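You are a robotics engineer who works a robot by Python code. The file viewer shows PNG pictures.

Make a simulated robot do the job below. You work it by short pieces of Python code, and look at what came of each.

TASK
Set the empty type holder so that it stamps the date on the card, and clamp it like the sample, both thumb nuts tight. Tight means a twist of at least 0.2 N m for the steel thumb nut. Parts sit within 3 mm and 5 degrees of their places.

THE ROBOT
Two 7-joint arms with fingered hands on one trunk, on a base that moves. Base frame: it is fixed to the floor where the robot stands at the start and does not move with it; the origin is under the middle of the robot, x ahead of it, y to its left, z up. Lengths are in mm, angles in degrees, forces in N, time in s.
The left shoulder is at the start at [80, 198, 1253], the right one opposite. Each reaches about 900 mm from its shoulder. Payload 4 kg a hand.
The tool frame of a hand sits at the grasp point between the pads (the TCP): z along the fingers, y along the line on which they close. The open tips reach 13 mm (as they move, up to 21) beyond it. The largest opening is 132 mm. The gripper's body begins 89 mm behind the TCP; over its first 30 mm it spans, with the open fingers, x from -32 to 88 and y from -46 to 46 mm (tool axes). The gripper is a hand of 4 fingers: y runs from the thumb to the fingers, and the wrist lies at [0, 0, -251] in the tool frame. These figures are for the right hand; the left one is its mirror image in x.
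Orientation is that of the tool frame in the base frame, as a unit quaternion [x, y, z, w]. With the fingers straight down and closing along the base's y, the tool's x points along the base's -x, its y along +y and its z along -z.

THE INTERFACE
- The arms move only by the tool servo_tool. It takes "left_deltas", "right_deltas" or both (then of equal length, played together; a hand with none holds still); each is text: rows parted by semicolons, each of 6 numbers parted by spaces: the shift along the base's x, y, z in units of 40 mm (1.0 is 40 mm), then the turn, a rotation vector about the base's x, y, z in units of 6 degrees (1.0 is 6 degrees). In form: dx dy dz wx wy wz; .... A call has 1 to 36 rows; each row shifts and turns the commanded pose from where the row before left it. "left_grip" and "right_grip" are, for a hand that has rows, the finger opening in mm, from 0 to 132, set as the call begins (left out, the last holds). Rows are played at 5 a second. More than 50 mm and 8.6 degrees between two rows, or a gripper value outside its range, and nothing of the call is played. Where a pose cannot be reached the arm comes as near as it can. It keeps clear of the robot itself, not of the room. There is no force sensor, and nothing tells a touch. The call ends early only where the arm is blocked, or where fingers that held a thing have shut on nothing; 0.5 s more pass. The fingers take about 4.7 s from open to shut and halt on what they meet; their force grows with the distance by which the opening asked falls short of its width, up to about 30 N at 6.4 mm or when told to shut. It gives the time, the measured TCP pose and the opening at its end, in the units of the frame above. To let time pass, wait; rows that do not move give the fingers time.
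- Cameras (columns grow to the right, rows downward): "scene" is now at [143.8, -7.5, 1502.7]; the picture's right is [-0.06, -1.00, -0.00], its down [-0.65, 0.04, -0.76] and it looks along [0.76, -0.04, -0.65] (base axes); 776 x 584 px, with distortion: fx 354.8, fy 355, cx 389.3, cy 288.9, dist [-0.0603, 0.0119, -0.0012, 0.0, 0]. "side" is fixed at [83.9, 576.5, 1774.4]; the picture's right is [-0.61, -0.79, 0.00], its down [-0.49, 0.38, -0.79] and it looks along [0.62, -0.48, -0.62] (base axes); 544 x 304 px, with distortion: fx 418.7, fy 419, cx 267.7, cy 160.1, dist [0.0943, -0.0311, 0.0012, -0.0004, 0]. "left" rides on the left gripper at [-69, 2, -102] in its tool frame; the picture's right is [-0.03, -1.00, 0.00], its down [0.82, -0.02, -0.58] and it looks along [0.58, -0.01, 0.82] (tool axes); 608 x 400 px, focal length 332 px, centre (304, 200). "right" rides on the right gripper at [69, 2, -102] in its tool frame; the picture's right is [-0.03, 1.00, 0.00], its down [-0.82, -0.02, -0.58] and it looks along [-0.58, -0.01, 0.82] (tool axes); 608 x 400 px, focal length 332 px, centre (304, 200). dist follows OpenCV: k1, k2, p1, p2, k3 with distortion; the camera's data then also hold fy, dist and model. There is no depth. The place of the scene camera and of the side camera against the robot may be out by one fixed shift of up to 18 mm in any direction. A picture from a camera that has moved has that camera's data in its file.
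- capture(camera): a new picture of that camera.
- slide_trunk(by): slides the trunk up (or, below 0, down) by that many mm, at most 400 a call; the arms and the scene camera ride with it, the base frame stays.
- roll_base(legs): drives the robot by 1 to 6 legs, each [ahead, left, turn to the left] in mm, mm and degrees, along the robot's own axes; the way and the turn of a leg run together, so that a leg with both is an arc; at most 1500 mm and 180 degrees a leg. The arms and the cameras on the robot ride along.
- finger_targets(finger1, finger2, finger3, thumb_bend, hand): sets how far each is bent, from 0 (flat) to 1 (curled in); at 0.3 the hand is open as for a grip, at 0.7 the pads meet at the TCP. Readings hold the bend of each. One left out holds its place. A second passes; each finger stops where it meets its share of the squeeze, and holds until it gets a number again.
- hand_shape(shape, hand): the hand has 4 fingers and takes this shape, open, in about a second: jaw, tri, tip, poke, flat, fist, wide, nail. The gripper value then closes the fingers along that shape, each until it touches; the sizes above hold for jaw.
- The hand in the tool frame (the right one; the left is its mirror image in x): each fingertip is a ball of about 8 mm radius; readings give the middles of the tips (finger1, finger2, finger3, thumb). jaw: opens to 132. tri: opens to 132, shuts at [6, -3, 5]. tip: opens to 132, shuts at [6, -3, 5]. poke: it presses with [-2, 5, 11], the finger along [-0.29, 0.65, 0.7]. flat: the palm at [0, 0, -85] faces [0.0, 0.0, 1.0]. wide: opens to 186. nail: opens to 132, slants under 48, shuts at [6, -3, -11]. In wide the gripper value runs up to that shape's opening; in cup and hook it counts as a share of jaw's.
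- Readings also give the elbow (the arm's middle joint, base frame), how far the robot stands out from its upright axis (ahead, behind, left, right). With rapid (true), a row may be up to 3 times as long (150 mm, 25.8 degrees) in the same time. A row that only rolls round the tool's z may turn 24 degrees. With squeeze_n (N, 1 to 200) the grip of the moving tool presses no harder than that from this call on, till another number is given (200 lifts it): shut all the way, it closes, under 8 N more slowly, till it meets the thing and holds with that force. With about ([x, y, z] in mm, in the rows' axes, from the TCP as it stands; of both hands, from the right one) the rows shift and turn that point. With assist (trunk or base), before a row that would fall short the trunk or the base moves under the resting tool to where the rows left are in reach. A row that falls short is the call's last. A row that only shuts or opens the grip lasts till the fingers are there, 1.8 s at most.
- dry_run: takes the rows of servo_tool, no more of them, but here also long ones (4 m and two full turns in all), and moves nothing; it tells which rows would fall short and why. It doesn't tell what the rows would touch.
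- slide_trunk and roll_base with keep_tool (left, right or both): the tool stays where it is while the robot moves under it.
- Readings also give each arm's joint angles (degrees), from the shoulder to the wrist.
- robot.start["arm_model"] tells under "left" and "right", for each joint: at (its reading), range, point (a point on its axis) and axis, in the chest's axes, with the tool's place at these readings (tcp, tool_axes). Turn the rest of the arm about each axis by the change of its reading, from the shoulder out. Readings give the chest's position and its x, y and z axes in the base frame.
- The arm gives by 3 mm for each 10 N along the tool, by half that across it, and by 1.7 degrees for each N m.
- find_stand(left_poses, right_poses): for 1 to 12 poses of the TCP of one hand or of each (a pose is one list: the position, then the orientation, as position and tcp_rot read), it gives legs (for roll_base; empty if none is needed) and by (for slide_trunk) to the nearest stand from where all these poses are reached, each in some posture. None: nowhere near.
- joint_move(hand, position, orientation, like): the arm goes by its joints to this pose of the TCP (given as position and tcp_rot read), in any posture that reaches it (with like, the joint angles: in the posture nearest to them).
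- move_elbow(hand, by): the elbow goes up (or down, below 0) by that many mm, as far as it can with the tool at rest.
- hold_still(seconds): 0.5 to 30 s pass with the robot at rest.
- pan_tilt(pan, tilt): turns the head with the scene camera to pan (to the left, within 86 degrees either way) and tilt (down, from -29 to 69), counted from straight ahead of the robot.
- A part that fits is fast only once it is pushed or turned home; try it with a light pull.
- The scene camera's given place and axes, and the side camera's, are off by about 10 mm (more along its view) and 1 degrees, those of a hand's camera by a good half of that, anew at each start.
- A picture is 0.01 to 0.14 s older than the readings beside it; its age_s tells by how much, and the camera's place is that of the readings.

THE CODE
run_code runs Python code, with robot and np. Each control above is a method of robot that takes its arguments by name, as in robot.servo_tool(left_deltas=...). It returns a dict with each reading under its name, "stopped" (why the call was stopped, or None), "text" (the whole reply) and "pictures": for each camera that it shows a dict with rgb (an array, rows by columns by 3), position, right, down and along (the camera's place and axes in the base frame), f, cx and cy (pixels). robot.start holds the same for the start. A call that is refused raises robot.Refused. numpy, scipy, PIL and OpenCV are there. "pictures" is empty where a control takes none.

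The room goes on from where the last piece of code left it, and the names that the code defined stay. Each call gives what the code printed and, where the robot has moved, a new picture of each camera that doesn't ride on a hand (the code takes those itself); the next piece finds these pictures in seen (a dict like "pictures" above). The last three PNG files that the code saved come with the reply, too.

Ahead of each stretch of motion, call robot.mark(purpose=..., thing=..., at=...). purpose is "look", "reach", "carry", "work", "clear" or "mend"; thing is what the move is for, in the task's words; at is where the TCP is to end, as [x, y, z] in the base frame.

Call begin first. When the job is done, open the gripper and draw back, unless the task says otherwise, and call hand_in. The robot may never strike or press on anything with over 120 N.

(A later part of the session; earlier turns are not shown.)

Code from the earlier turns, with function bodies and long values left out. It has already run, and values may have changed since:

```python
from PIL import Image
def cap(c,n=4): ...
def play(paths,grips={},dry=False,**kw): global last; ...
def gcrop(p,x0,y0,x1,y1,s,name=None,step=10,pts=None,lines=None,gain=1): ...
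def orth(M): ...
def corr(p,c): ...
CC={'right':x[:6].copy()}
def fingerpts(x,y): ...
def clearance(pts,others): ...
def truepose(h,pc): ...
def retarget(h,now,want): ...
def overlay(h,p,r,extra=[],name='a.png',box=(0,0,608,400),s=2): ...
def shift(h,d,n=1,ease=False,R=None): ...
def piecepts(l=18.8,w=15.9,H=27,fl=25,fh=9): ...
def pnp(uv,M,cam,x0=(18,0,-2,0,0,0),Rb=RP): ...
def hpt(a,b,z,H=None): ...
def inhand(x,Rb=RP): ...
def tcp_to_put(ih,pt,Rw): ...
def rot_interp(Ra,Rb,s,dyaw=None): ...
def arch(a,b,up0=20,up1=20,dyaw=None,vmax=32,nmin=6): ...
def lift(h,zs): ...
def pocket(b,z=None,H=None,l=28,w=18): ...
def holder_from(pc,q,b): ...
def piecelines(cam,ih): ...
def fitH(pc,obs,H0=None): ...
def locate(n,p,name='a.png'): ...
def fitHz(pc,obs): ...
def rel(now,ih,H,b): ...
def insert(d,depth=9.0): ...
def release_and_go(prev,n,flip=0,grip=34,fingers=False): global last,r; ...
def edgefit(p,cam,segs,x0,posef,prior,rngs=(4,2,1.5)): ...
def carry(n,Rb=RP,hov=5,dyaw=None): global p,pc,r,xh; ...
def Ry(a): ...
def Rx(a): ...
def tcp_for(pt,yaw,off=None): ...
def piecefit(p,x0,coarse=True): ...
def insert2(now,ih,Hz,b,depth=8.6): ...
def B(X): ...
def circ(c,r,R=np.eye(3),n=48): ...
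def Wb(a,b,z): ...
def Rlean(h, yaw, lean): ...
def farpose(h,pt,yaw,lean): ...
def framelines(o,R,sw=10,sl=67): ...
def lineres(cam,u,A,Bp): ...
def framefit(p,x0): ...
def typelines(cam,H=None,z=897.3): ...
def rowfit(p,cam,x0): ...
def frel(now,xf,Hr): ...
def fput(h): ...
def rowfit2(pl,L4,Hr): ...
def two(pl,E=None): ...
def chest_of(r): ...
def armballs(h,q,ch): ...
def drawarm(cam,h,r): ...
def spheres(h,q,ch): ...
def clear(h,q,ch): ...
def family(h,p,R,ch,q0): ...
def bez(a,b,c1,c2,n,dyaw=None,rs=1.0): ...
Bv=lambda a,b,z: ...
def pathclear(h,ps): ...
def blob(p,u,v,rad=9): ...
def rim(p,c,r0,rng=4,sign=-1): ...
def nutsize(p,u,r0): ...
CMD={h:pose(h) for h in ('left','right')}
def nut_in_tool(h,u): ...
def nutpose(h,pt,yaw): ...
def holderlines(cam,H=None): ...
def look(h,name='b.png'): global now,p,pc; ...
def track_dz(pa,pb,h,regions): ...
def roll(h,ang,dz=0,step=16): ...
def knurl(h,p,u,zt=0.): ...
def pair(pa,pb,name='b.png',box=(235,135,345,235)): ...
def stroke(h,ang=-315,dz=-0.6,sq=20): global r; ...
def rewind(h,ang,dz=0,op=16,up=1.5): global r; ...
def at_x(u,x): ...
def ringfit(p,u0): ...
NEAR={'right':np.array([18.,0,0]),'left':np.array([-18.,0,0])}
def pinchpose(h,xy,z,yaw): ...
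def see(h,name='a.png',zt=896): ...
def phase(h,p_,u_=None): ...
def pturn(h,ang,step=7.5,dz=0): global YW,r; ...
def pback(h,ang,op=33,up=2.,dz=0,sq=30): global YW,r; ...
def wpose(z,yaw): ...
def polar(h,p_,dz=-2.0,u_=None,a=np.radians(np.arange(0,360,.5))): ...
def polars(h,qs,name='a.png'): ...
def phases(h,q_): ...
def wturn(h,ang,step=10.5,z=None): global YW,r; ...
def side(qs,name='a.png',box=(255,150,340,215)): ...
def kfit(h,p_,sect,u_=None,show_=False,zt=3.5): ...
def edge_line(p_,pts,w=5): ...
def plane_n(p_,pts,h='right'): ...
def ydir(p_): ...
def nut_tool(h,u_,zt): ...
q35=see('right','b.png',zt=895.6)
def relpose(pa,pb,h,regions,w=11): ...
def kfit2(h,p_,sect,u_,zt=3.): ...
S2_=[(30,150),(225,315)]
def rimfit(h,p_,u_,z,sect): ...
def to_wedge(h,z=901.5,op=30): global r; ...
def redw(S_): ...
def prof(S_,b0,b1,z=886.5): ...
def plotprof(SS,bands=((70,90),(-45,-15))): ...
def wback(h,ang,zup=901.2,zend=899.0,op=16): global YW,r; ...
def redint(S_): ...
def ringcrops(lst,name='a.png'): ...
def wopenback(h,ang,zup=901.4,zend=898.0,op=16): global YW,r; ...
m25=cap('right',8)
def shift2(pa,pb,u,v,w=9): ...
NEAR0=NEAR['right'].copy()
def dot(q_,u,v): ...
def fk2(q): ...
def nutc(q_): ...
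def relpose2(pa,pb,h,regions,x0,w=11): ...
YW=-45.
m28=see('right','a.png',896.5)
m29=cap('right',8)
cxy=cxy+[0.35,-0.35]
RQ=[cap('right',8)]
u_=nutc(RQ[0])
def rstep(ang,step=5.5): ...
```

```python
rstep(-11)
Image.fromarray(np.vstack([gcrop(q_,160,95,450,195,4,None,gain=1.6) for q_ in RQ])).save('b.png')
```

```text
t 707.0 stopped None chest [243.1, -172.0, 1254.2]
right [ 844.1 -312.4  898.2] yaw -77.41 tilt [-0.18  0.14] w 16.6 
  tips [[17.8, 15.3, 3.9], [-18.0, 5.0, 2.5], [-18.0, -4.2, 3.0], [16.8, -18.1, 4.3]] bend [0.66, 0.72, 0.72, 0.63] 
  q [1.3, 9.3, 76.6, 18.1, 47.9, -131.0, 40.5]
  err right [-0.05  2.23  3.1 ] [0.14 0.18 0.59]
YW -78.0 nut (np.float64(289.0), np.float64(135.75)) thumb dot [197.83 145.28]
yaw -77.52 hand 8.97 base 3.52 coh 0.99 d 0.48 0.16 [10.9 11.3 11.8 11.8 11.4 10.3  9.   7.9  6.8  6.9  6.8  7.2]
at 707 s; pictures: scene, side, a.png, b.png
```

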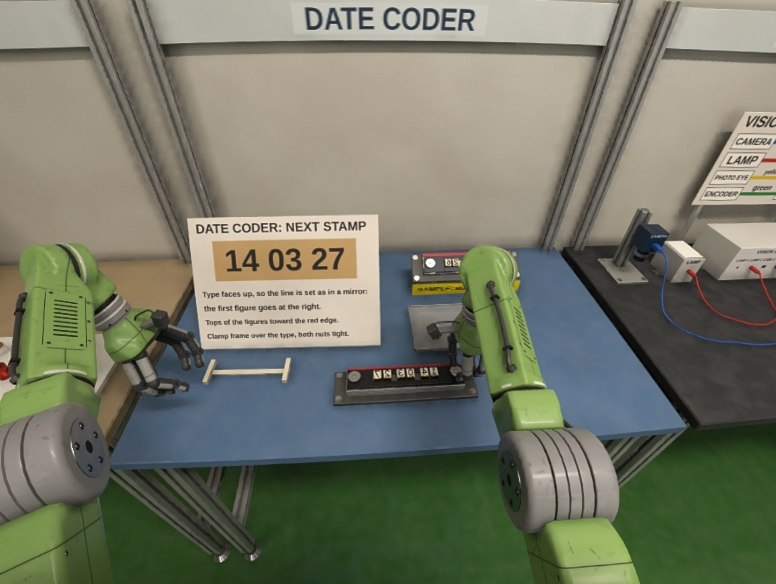

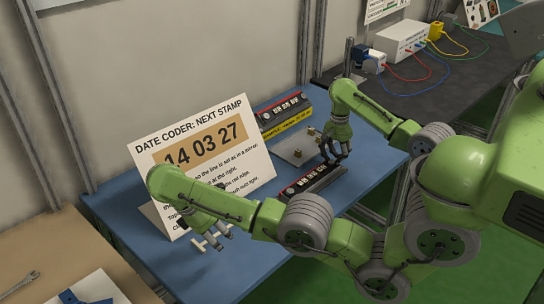

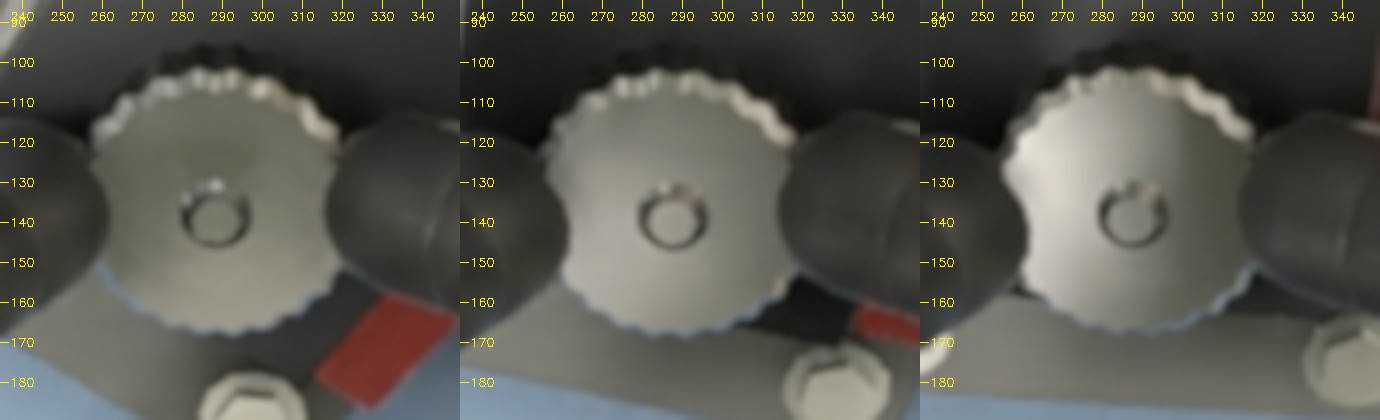

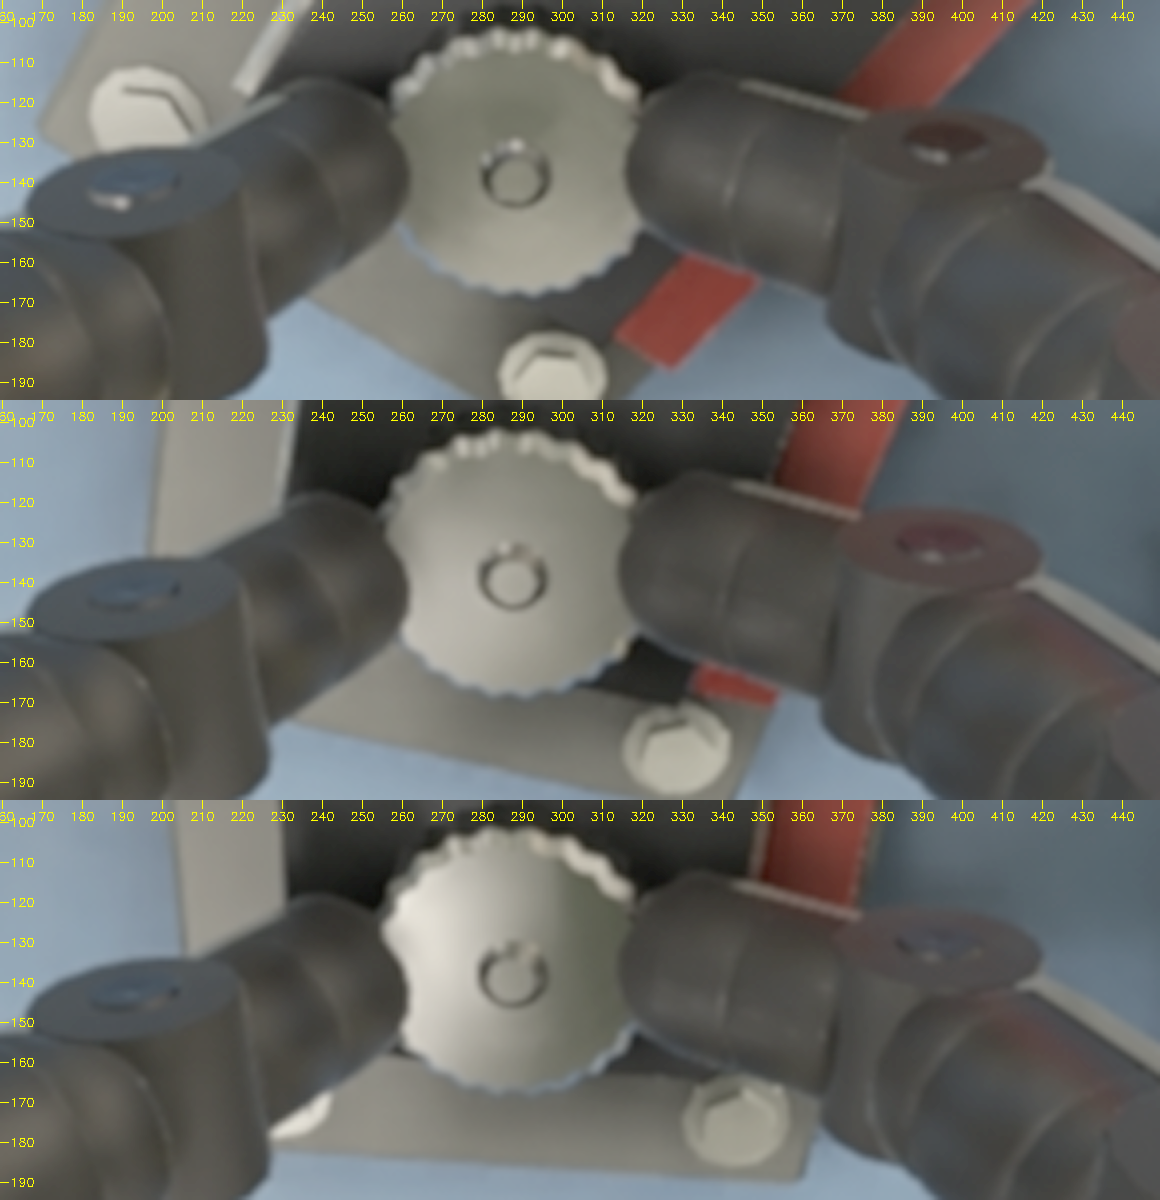

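```python
rstep(-11)
Image.fromarray(np.vstack([gcrop(q_,160,95,450,195,4,None,gain=1.6) for q_ in RQ[-2:]])).save('b.png')
```

```text
t 707.9 stopped None chest [243.2, -172.3, 1254.2]
right [ 840.2 -313.5  899.8] yaw -88.38 tilt [-0.    0.16] w 16.5 
  tips [[17.8, 15.3, 3.9], [-18.0, 5.0, 2.5], [-18.0, -4.2, 3.0], [16.8, -18.1, 4.3]] bend [0.66, 0.72, 0.72, 0.63] 
  q [1.2, 8.1, 79.1, 16.1, 47.2, -129.8, 50.4]
  err right [-0.53  1.64  4.7 ] [0.16 0.   0.62]
YW -89.0 nut (np.float64(288.0), np.float64(135.25)) thumb dot [-266.72  143.3 ]
yaw -88.36 hand 8.49 base 8.15 coh 0.99 d 0.16 0.12 [ 9.3  9.6  9.3 12.  13.4  9.5  7.1  7.9  7.3  7.7  8.   8.2]
at 708 s; pictures: scene, side, a.png, b.png
```

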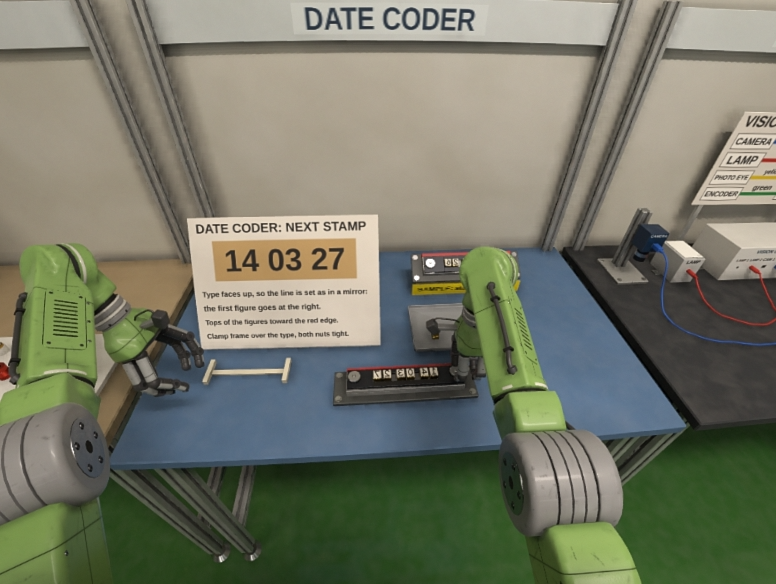

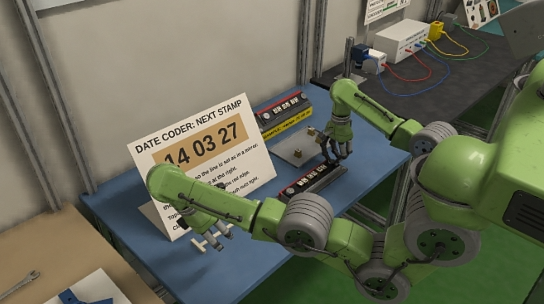

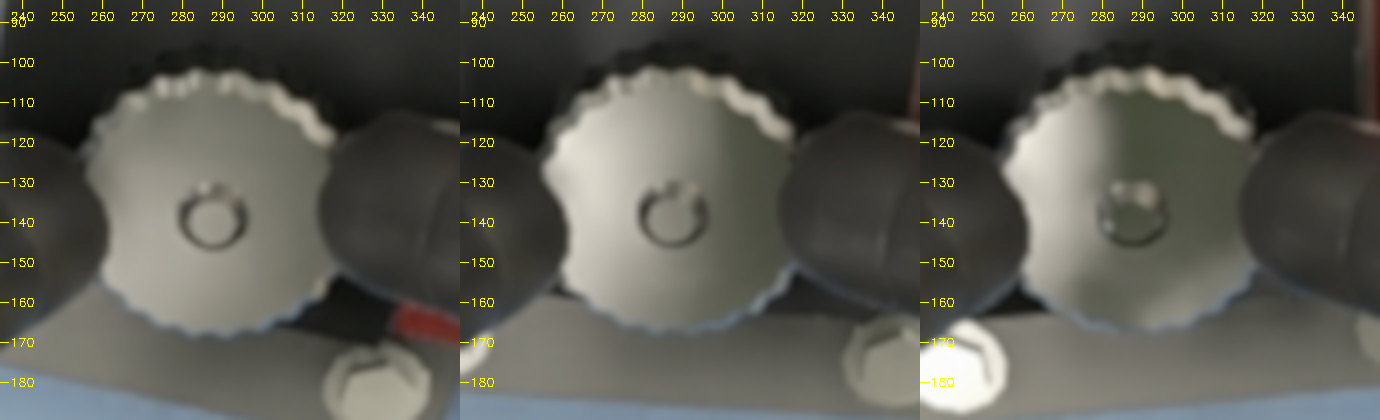

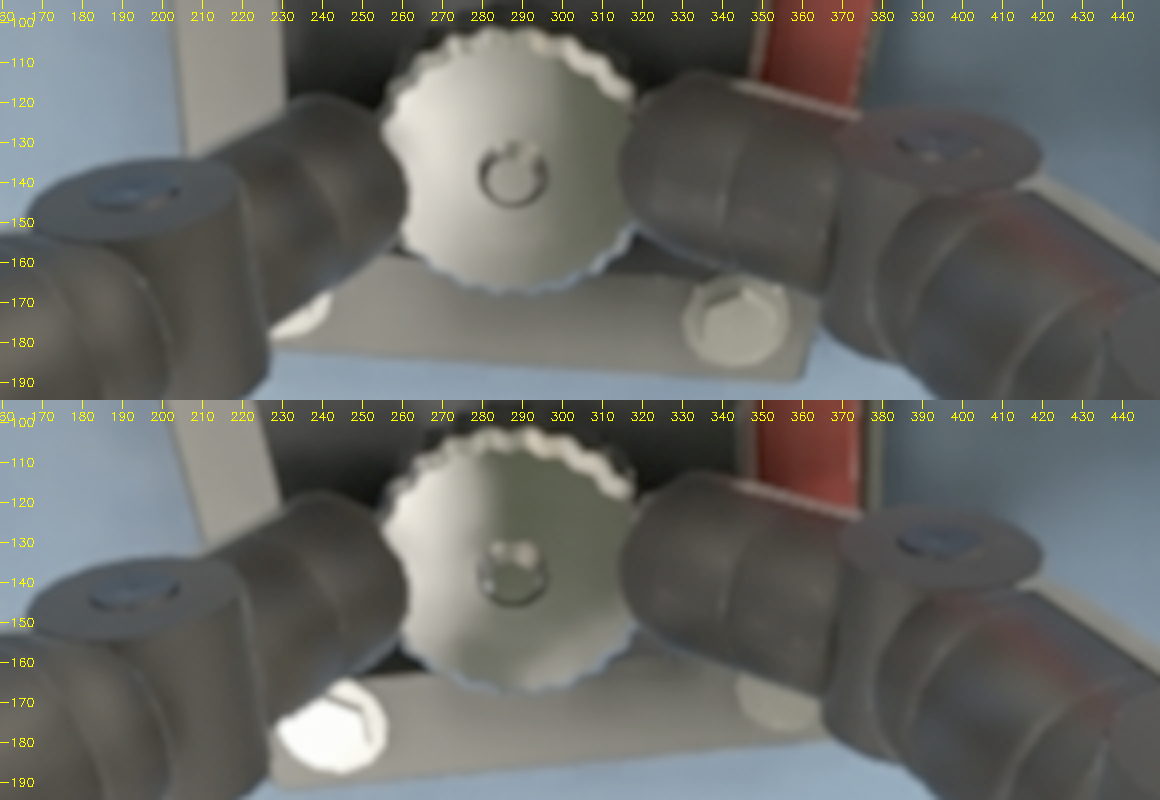

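```python
rstep(-11)
Image.fromarray(np.vstack([gcrop(q_,160,95,450,195,4,None,gain=1.6) for q_ in RQ[-2:]])).save('b.png')
```

```text
t 708.8 stopped None chest [243.0, -174.3, 1252.8]
right [ 836.9 -317.   898.2] yaw -99.66 tilt [-0.07  0.09] w 16.2 
  tips [[18.1, 14.8, 3.6], [-18.0, 5.0, 2.5], [-18.0, -4.2, 3.0], [17.4, -18.7, 3.1]] bend [0.66, 0.72, 0.72, 0.63] 
  q [1.4, 7.1, 81.2, 14.8, 46.8, -129.6, 61.5]
  err right [-0.39 -2.02  3.1 ] [0.09 0.07 0.34]
YW -100.0 nut (np.float64(293.5), np.float64(128.0)) thumb dot [-57.46 142.57]
yaw -99.70 hand 14.35 base 5.95 coh 0.98 d -0.16 0.16 [ 0.5 14.7 13.  12.8 13.5 13.3  4.1  6.1  8.4  9.4  0.3  0.4]
at 709 s; pictures: scene, side, a.png, b.png
```

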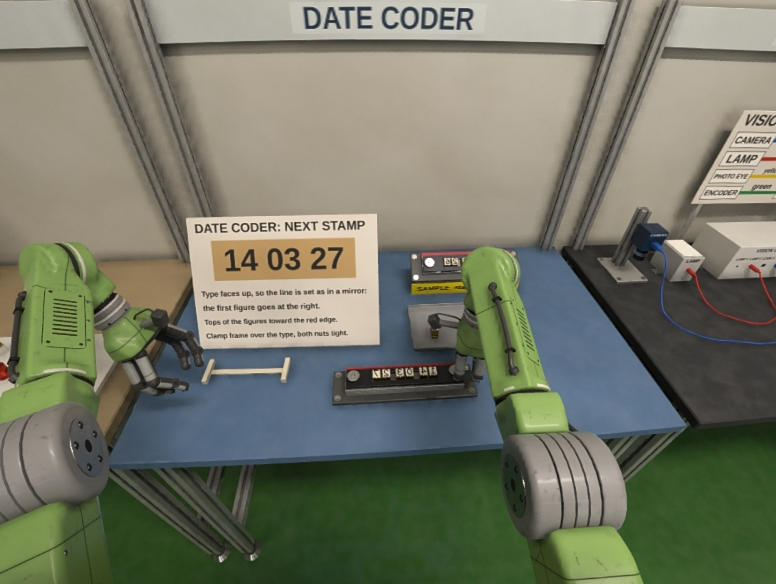

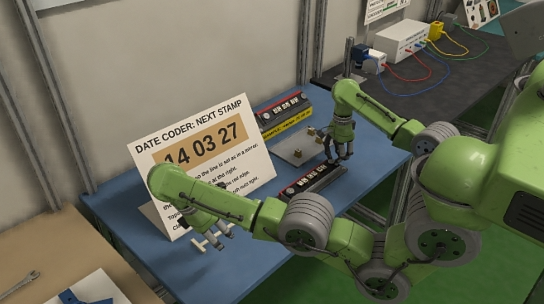

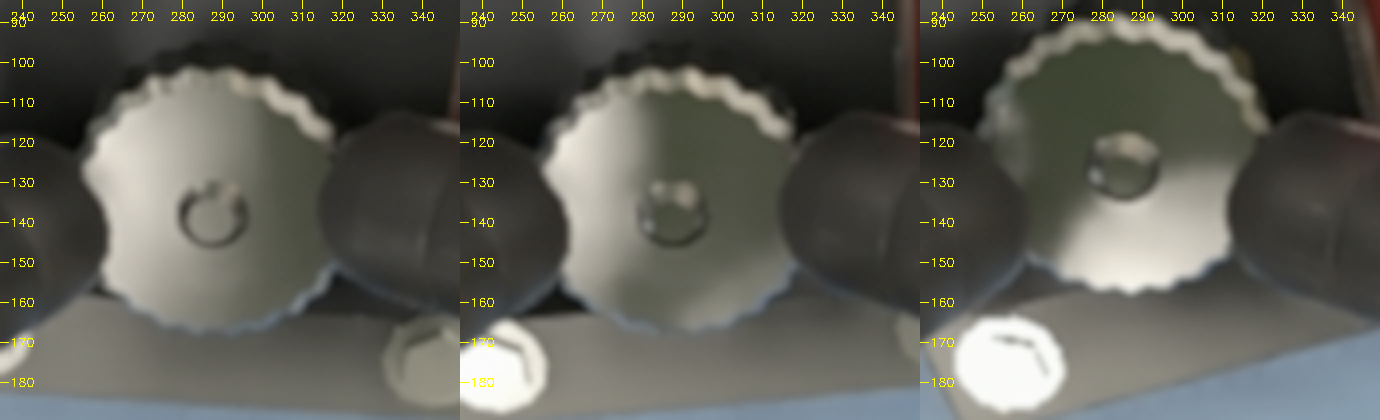

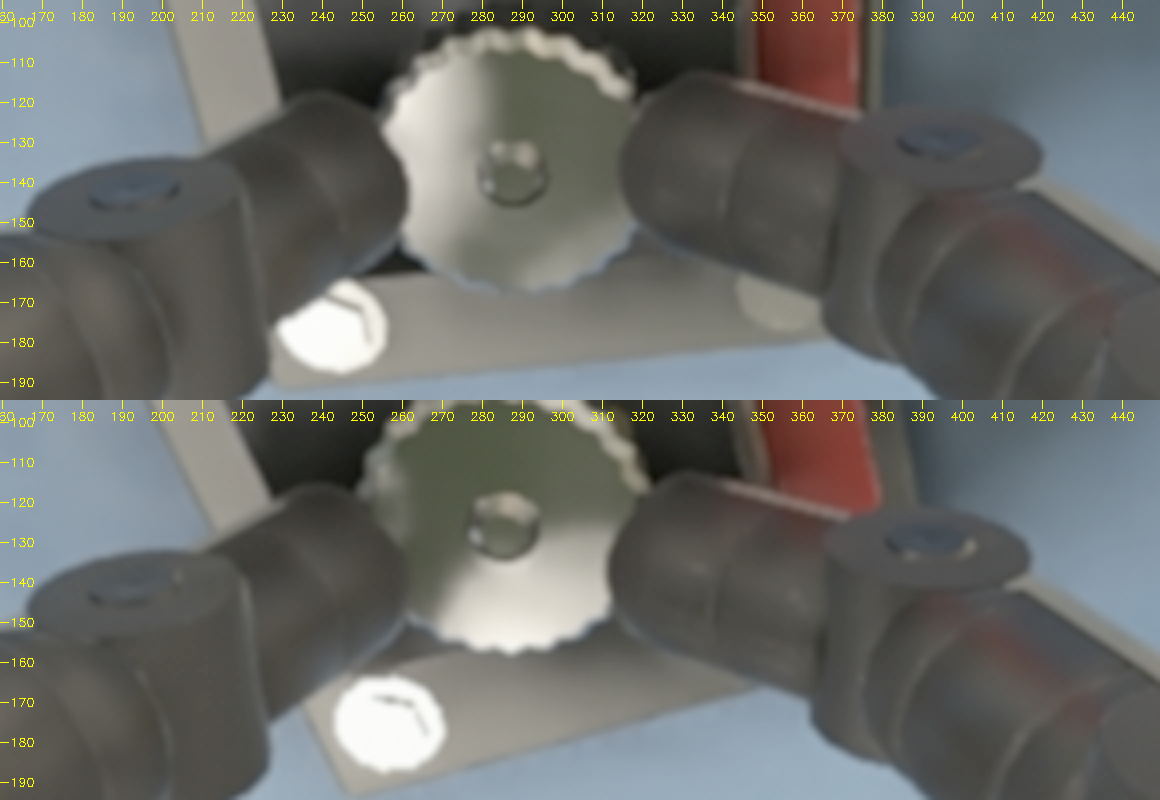

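```python
kfit2('right',RQ[3],S2_,(287.6,137.6));kfit2('right',RQ[4],S2_,(285.5,125.8))
robot.mark(purpose='clear',thing='right thumb nut',at=[float(v) for v in CMD['right'][0]+[0,0,4.5]])
r=play({'right':lift('right',[0,0,0,1,2.5,4.5,4.5])},{'right':29})
m30=cap('right',8)
gcrop(RQ[4],0,0,608,400,2,'b.png',50,gain=1.2);gcrop(m30,0,0,608,400,2,'c.png',50,gain=1.2);gcrop(RQ[3],0,0,608,400,2,'a.png',50,gain=1.2)
print(nutc(m30))
```

```text
yaw -88.36 hand 8.41 base 8.23 coh 0.99 d 0.00 0.04 [ 8.4  8.7  8.5 11.7 12.8  9.2  7.2  8.7  8.1  8.3  8.5  8.5]
yaw -99.70 hand 14.38 base 5.92 coh 0.99 d 0.04 0.36 [14.2  0.9  0.1 14.6 13.7 13.5  2.7 13.6 13.9 14.3 14.6 14.6]
t 711.5 stopped None chest [243.0, -172.9, 1252.0]
right [ 837.9 -312.   902.6] yaw -99.82 tilt [0.01 0.16] w 29.3 
  tips [[17.7, 21.9, 5.4], [-18.6, 22.4, 5.0], [-18.1, -21.3, 6.0], [19.5, -22.1, 4.6]] bend [0.61, 0.62, 0.62, 0.61] 
  q [1.2, 7.4, 81.9, 14.3, 47.4, -130.1, 62.2]
  err right [0.61 2.98 3.  ] [ 0.16 -0.01  0.18]
(np.float64(286.5), np.float64(130.25))
at 711 s; pictures: scene, side, b.png, c.png, a.png
```

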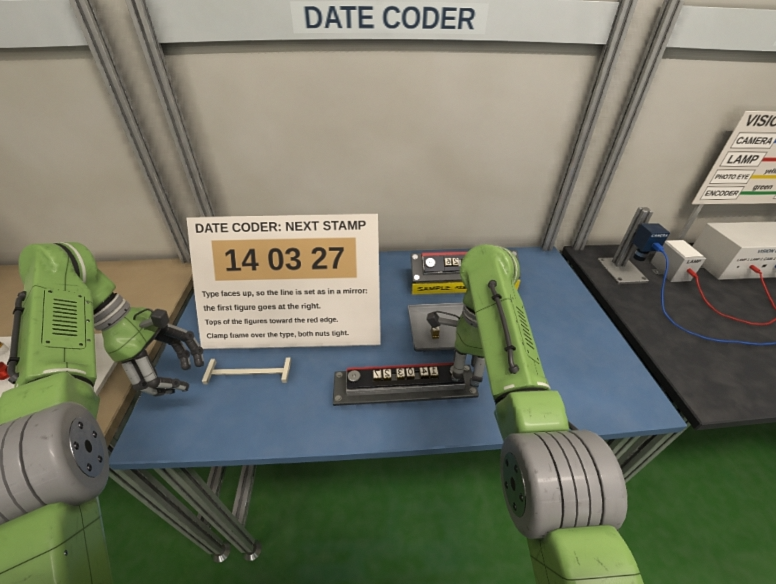

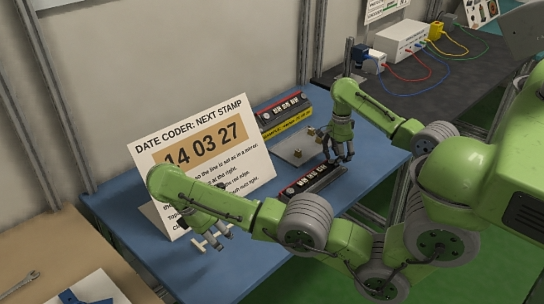

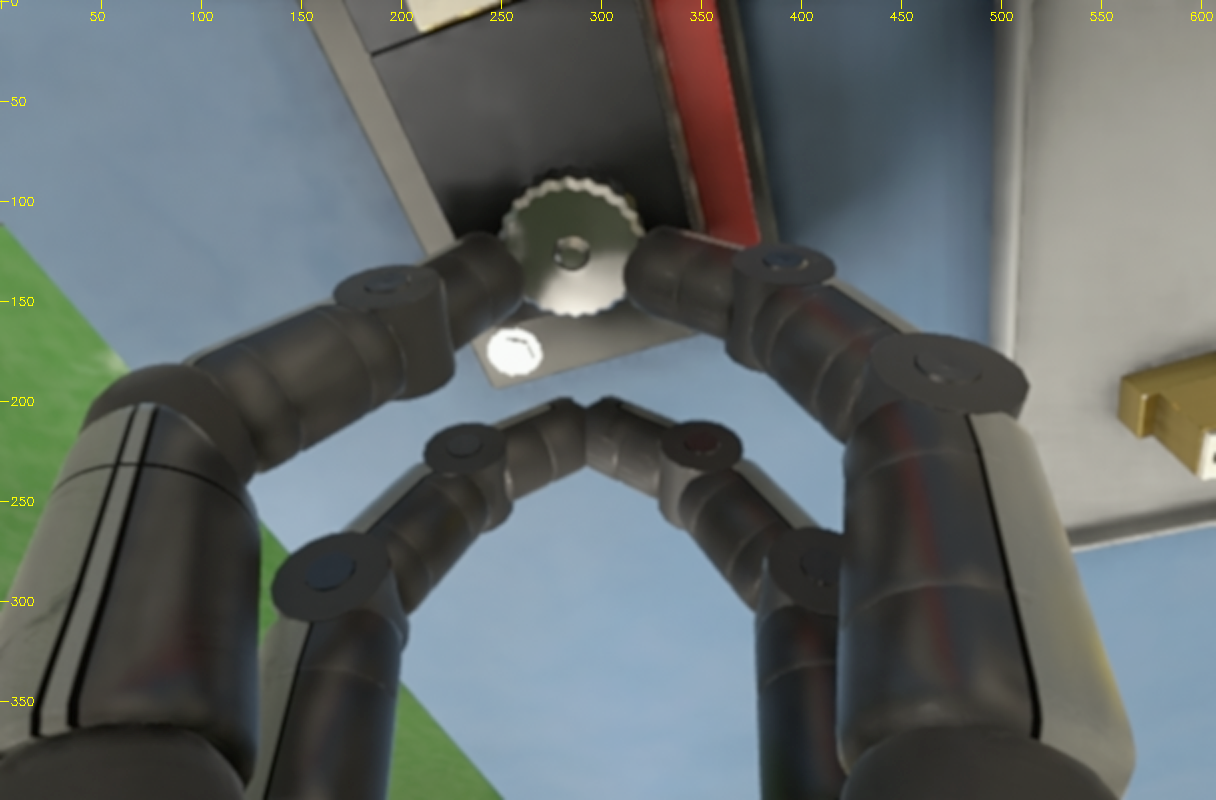

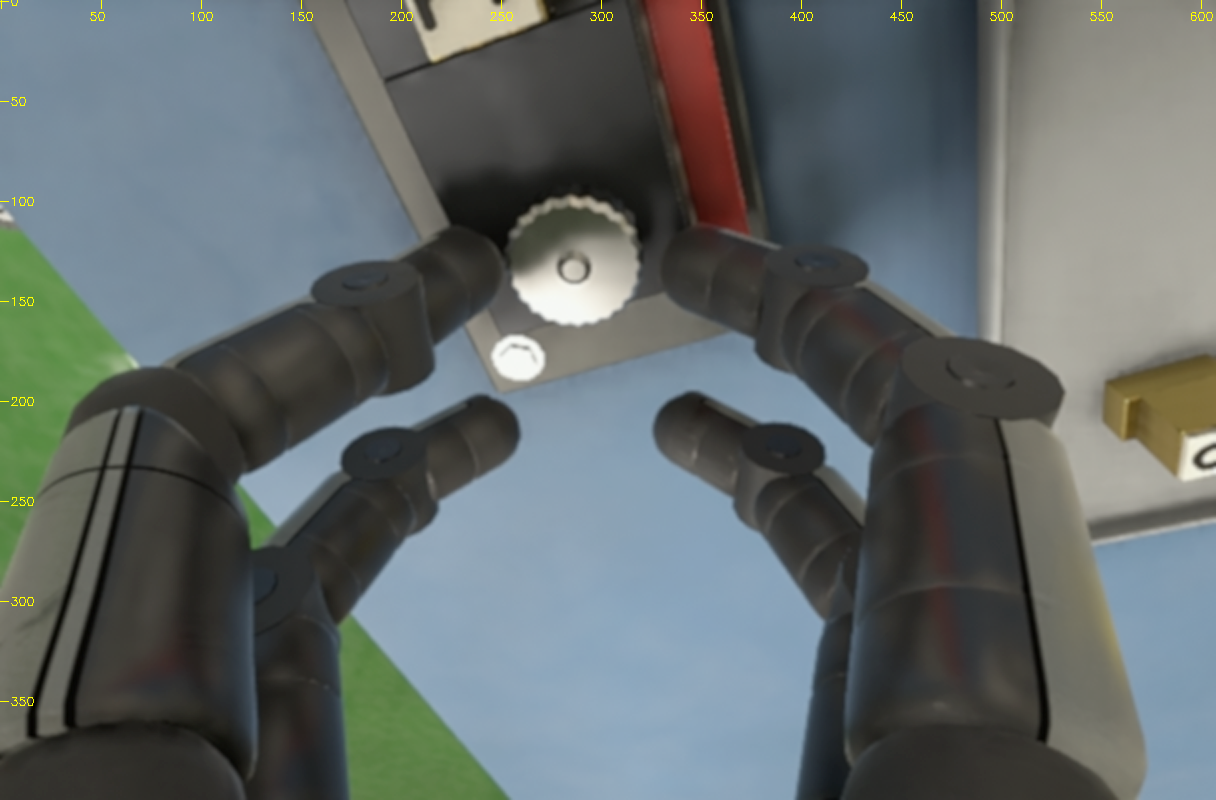

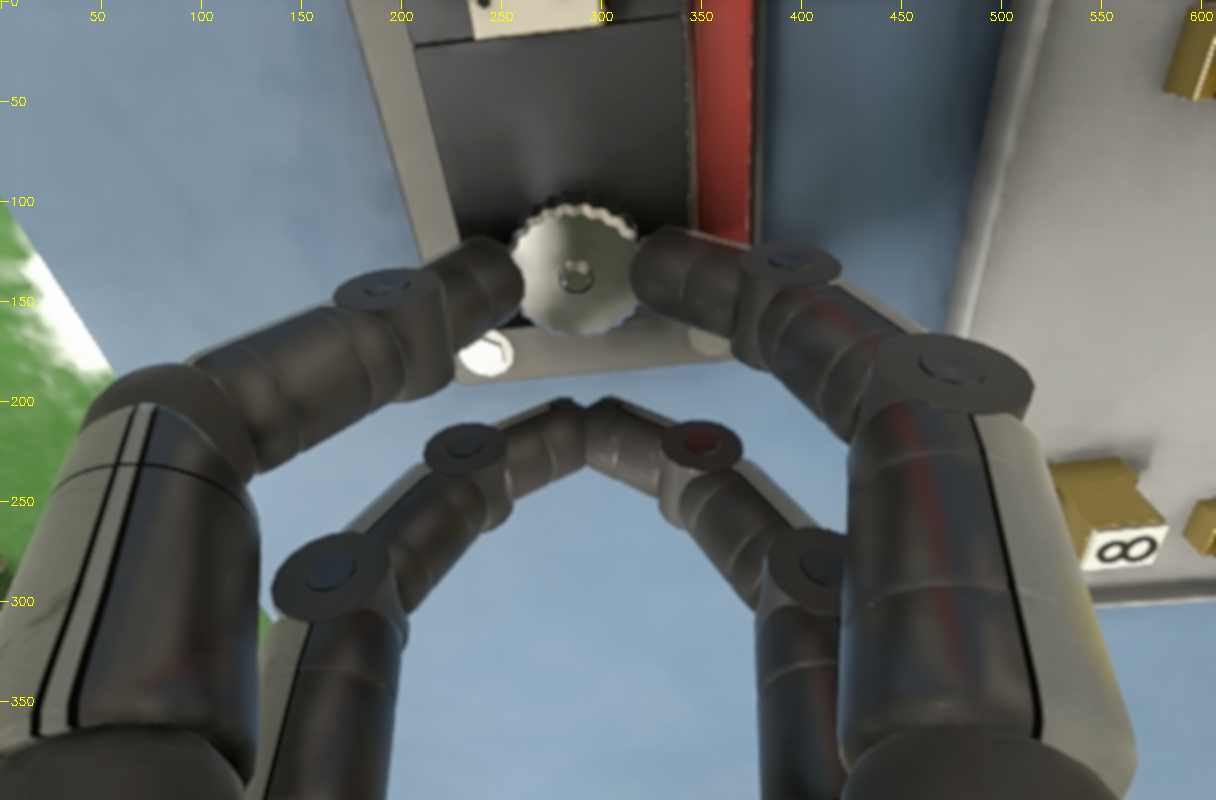

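```python
kfit2('right',m30,S2_,(286.7,132.3),6.)
for nm,u_ in [('q35',(291,138.7)),('q36',(291,143)),('q41',(289.5,137.3)),('q42',(290.5,139.3)),('q51',(291.5,137.3)),('q51b',(293.5,141.5))]:
    print(nm,end=' ');kfit2('right',globals()[nm],S2_,u_)
NEAR['right']=NEAR0+[0,0.3,0]
robot.mark(purpose='work',thing='right thumb nut',at=[float(v) for v in pinchpose('right',cxy,899,-90)[0]])
zs=[899.6,899.6,899.6,899.,897.8,896.5]
r=play({'right':[pinchpose('right',cxy,z_,-100+41*min(1,(i+1)/5)) for i,z_ in enumerate(zs)]},{'right':29});YW=-59.
m31=cap('right',8);u_=nutc(m31);print(u_);kfit2('right',m31,S2_,(u_[0],u_[1]+2))
side([m29,m31],'a.png',(235,85,350,190))
```

```text
yaw -99.76 hand 14.11 base 6.13 coh 0.97 d 0.04 0.60 [ 2.1  1.3  0.2 14.2 13.  12.3 11.8 13.3 13.4 13.8 14.  14.3]
q35 yaw -116.87 hand 3.47 base 14.66 coh 0.93 d 0.16 0.60 [6.  6.7 6.4 5.1 3.2 1.1 0.9 1.3 4.  4.9 3.9 3.8]
q36 yaw -116.90 hand 3.24 base 14.86 coh 0.96 d 0.16 0.60 [6.6 5.4 4.5 4.5 3.2 1.9 0.7 1.5 4.4 5.1 3.4 3.6]
q41 yaw -114.95 hand 4.62 base 0.43 coh 0.97 d 0.20 0.60 [7.5 7.5 6.6 6.  4.4 3.  2.3 1.6 4.2 5.5 4.7 5. ]
q42 yaw -131.35 hand 10.22 base 8.43 coh 0.97 d 0.00 0.52 [12.9 11.7 10.9 10.5  9.3  8.4  7.8  9.8  9.9 10.  10.1 10.1]
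q51 yaw -121.01 hand 14.69 base 14.30 coh 0.97 d 0.12 0.60 [ 2.5  1.7  2.   1.2 13.8 13.1 12.6 13.1 14.7 14.6 14.7  0.1]
q51b yaw -120.92 hand 14.80 base 14.28 coh 0.97 d 0.20 0.60 [ 3.   1.8  1.8  1.6 14.6 13.4 12.7 13.3 14.1 14.3 14.6 14.8]
t 713.2 stopped None chest [242.7, -172.8, 1252.0]
right [ 849.5 -311.1  900.5] yaw -58.98 tilt [-0.26  0.01] w 29.4 
  tips [[17.7, 21.9, 5.4], [-18.6, 22.4, 5.0], [-18.1, -21.3, 6.0], [19.5, -22.1, 4.6]] bend [0.62, 0.62, 0.62, 0.61] 
  q [1.0, 11.6, 73.3, 20.1, 49.0, -133.0, 23.5]
  err right [0.67 1.63 4.  ] [0.01 0.26 0.02]
(np.float64(288.5), np.float64(131.75))
yaw -58.90 hand 9.95 base 6.15 coh 1.00 d 0.00 0.28 [10.7 11.  10.3  9.8  9.5  9.2  8.9  9.6  9.9  9.9 10.3 10.5]
at 713 s; pictures: scene, side, a.png
```

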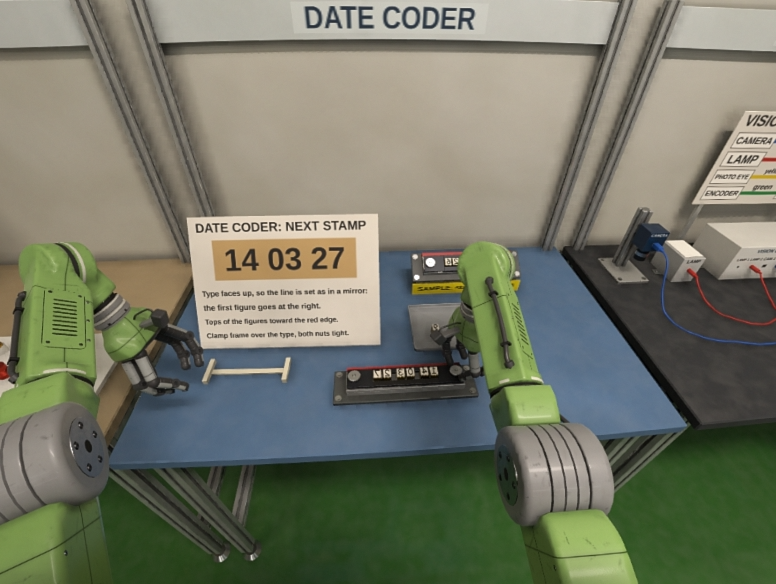

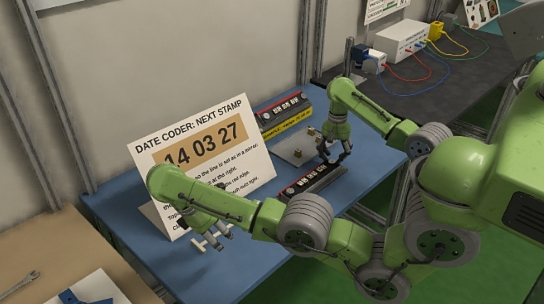

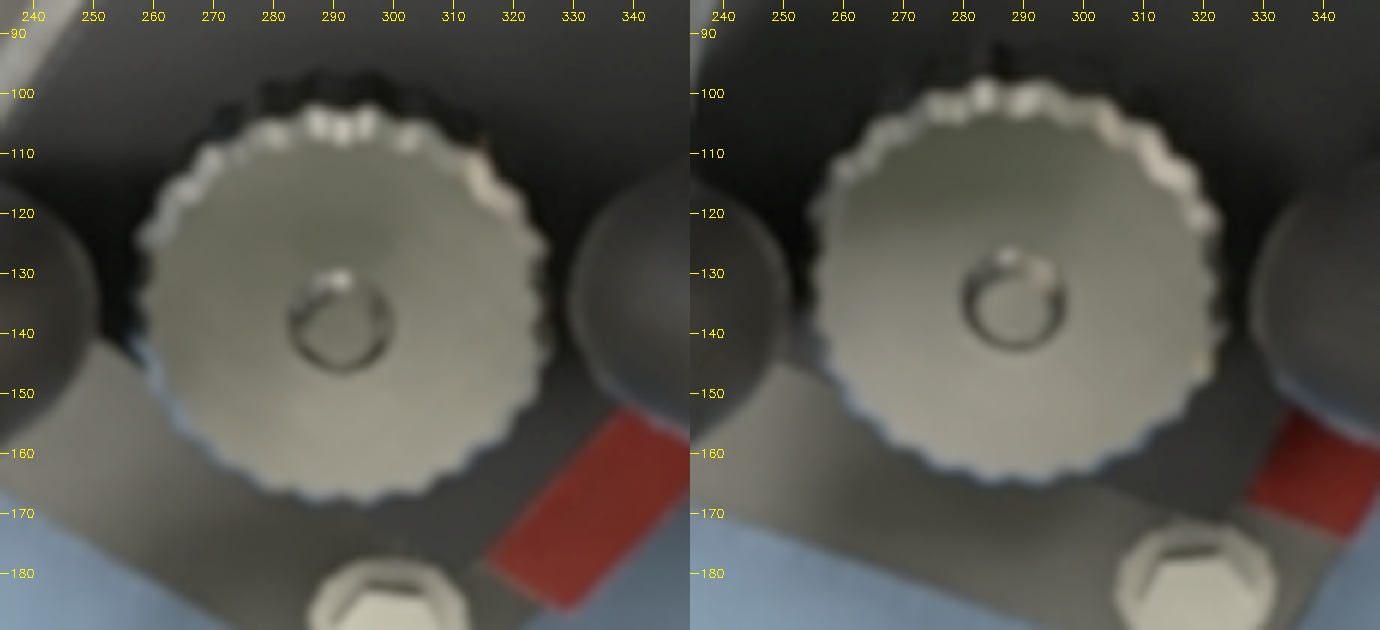

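```python
NEAR['right']=np.array([16.7,0.6,0.])
r=play({'right':[pinchpose('right',cxy,895.2,YW)]*8},{'right':0})
RQ0=RQ;RQ=[cap('right',8)];u_=nutc(RQ[0]);print(u_)
kfit2('right',RQ[0],S2_,(u_[0],u_[1]+2))
side([m31,RQ[0],RQ0[0]],'a.png',(235,85,350,190))
```

```text
t 715.3 stopped None chest [243.2, -173.0, 1252.0]
right [ 847.4 -309.8  899.1] yaw -58.98 tilt [-0.26  0.01] w 15.4 
  tips [[18.4, 17.9, 4.1], [-18.7, 3.6, 4.3], [-18.6, -5.0, 4.8], [18.4, -16.9, 4.0]] bend [0.65, 0.72, 0.72, 0.63] 
  q [0.9, 10.9, 73.8, 20.4, 49.0, -132.9, 23.5]
  err right [-0.51  1.97  3.9 ] [0.01 0.26 0.02]
(np.float64(291.5), np.float64(136.5))
yaw -59.08 hand 9.72 base 6.20 coh 1.00 d 0.04 0.32 [10.6 11.  10.8 10.1  9.8  9.   8.4  9.   9.2  9.4  9.9 10.3]
at 715 s; pictures: scene, side, a.png
```

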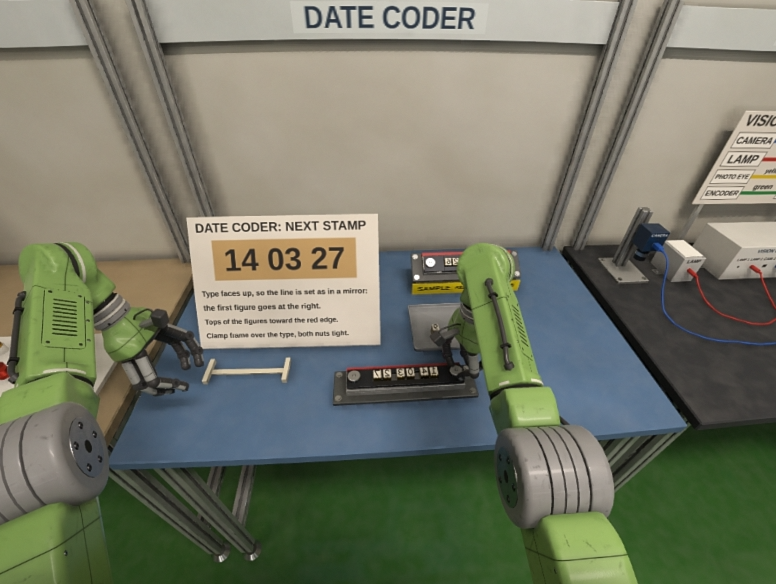

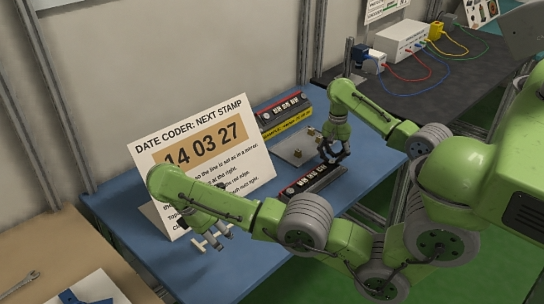

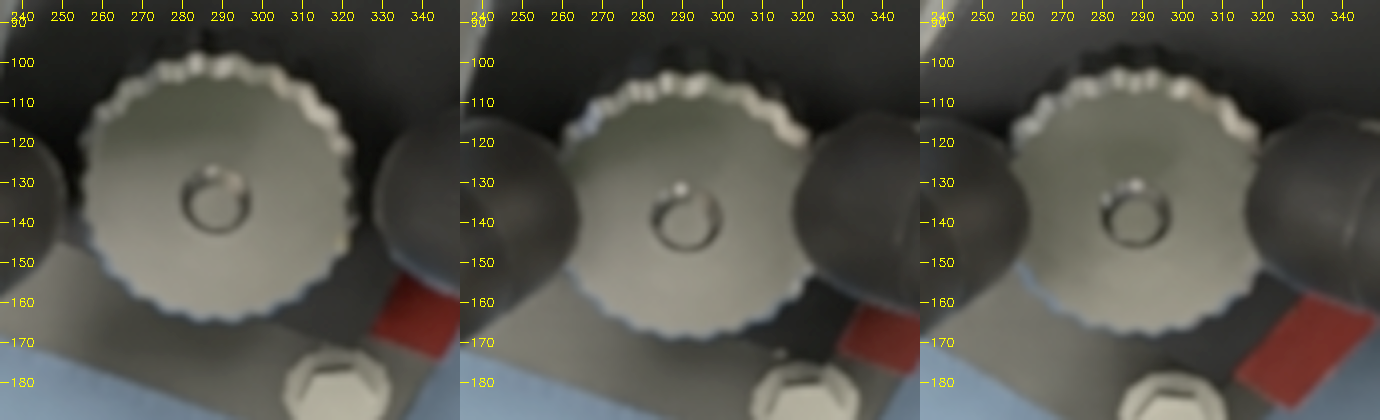

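```python
NEAR['right']=np.array([16.6,1.0,0.])
rstep(-8,4);rstep(-8,4)
Image.fromarray(np.vstack([gcrop(q_,160,95,450,195,4,None,gain=1.6) for q_ in RQ[-3:]])).save('b.png')
```

```text
t 716.2 stopped None chest [242.4, -172.2, 1253.9]
right [ 845.7 -311.6  898.8] yaw -66.59 tilt [-0.19  0.13] w 15.3 
  tips [[18.4, 17.9, 4.1], [-18.7, 3.6, 4.3], [-18.6, -5.0, 4.8], [18.4, -16.9, 4.0]] bend [0.65, 0.72, 0.72, 0.63] 
  q [1.0, 9.7, 73.6, 22.1, 49.4, -133.3, 31.3]
  err right [0.31 1.22 3.6 ] [0.13 0.19 0.41]
YW -67.0 nut (np.float64(292.5), np.float64(139.75)) thumb dot [194.35 142.47]
yaw -66.52 hand 2.36 base 6.12 coh 0.99 d 0.12 0.24 [4.  3.5 2.9 2.4 2.7 2.7 1.2 1.8 1.6 1.6 2.  2.1]
t 717.0 stopped None chest [243.5, -170.8, 1255.5]
right [ 843.2 -308.   898.2] yaw -74.31 tilt [-0.14  0.39] w 15.2 
  tips [[18.0, 17.5, 3.9], [-18.7, 3.6, 4.3], [-18.6, -5.0, 4.8], [18.4, -16.9, 4.0]] bend [0.65, 0.72, 0.72, 0.63] 
  q [1.0, 8.9, 75.4, 20.6, 49.0, -132.2, 38.4]
  err right [0.05 5.44 3.  ] [0.39 0.13 0.69]
YW -75.0 nut (np.float64(291.5), np.float64(145.0)) thumb dot [194.13 142.85]
yaw -74.32 hand 9.84 base 5.84 coh 0.97 d 0.36 0.08 [11.  11.2 12.3 13.3 12.  10.2 10.2 10.   8.8  8.1  8.2  8.5]
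at 717 s; pictures: scene, side, a.png, b.png
```

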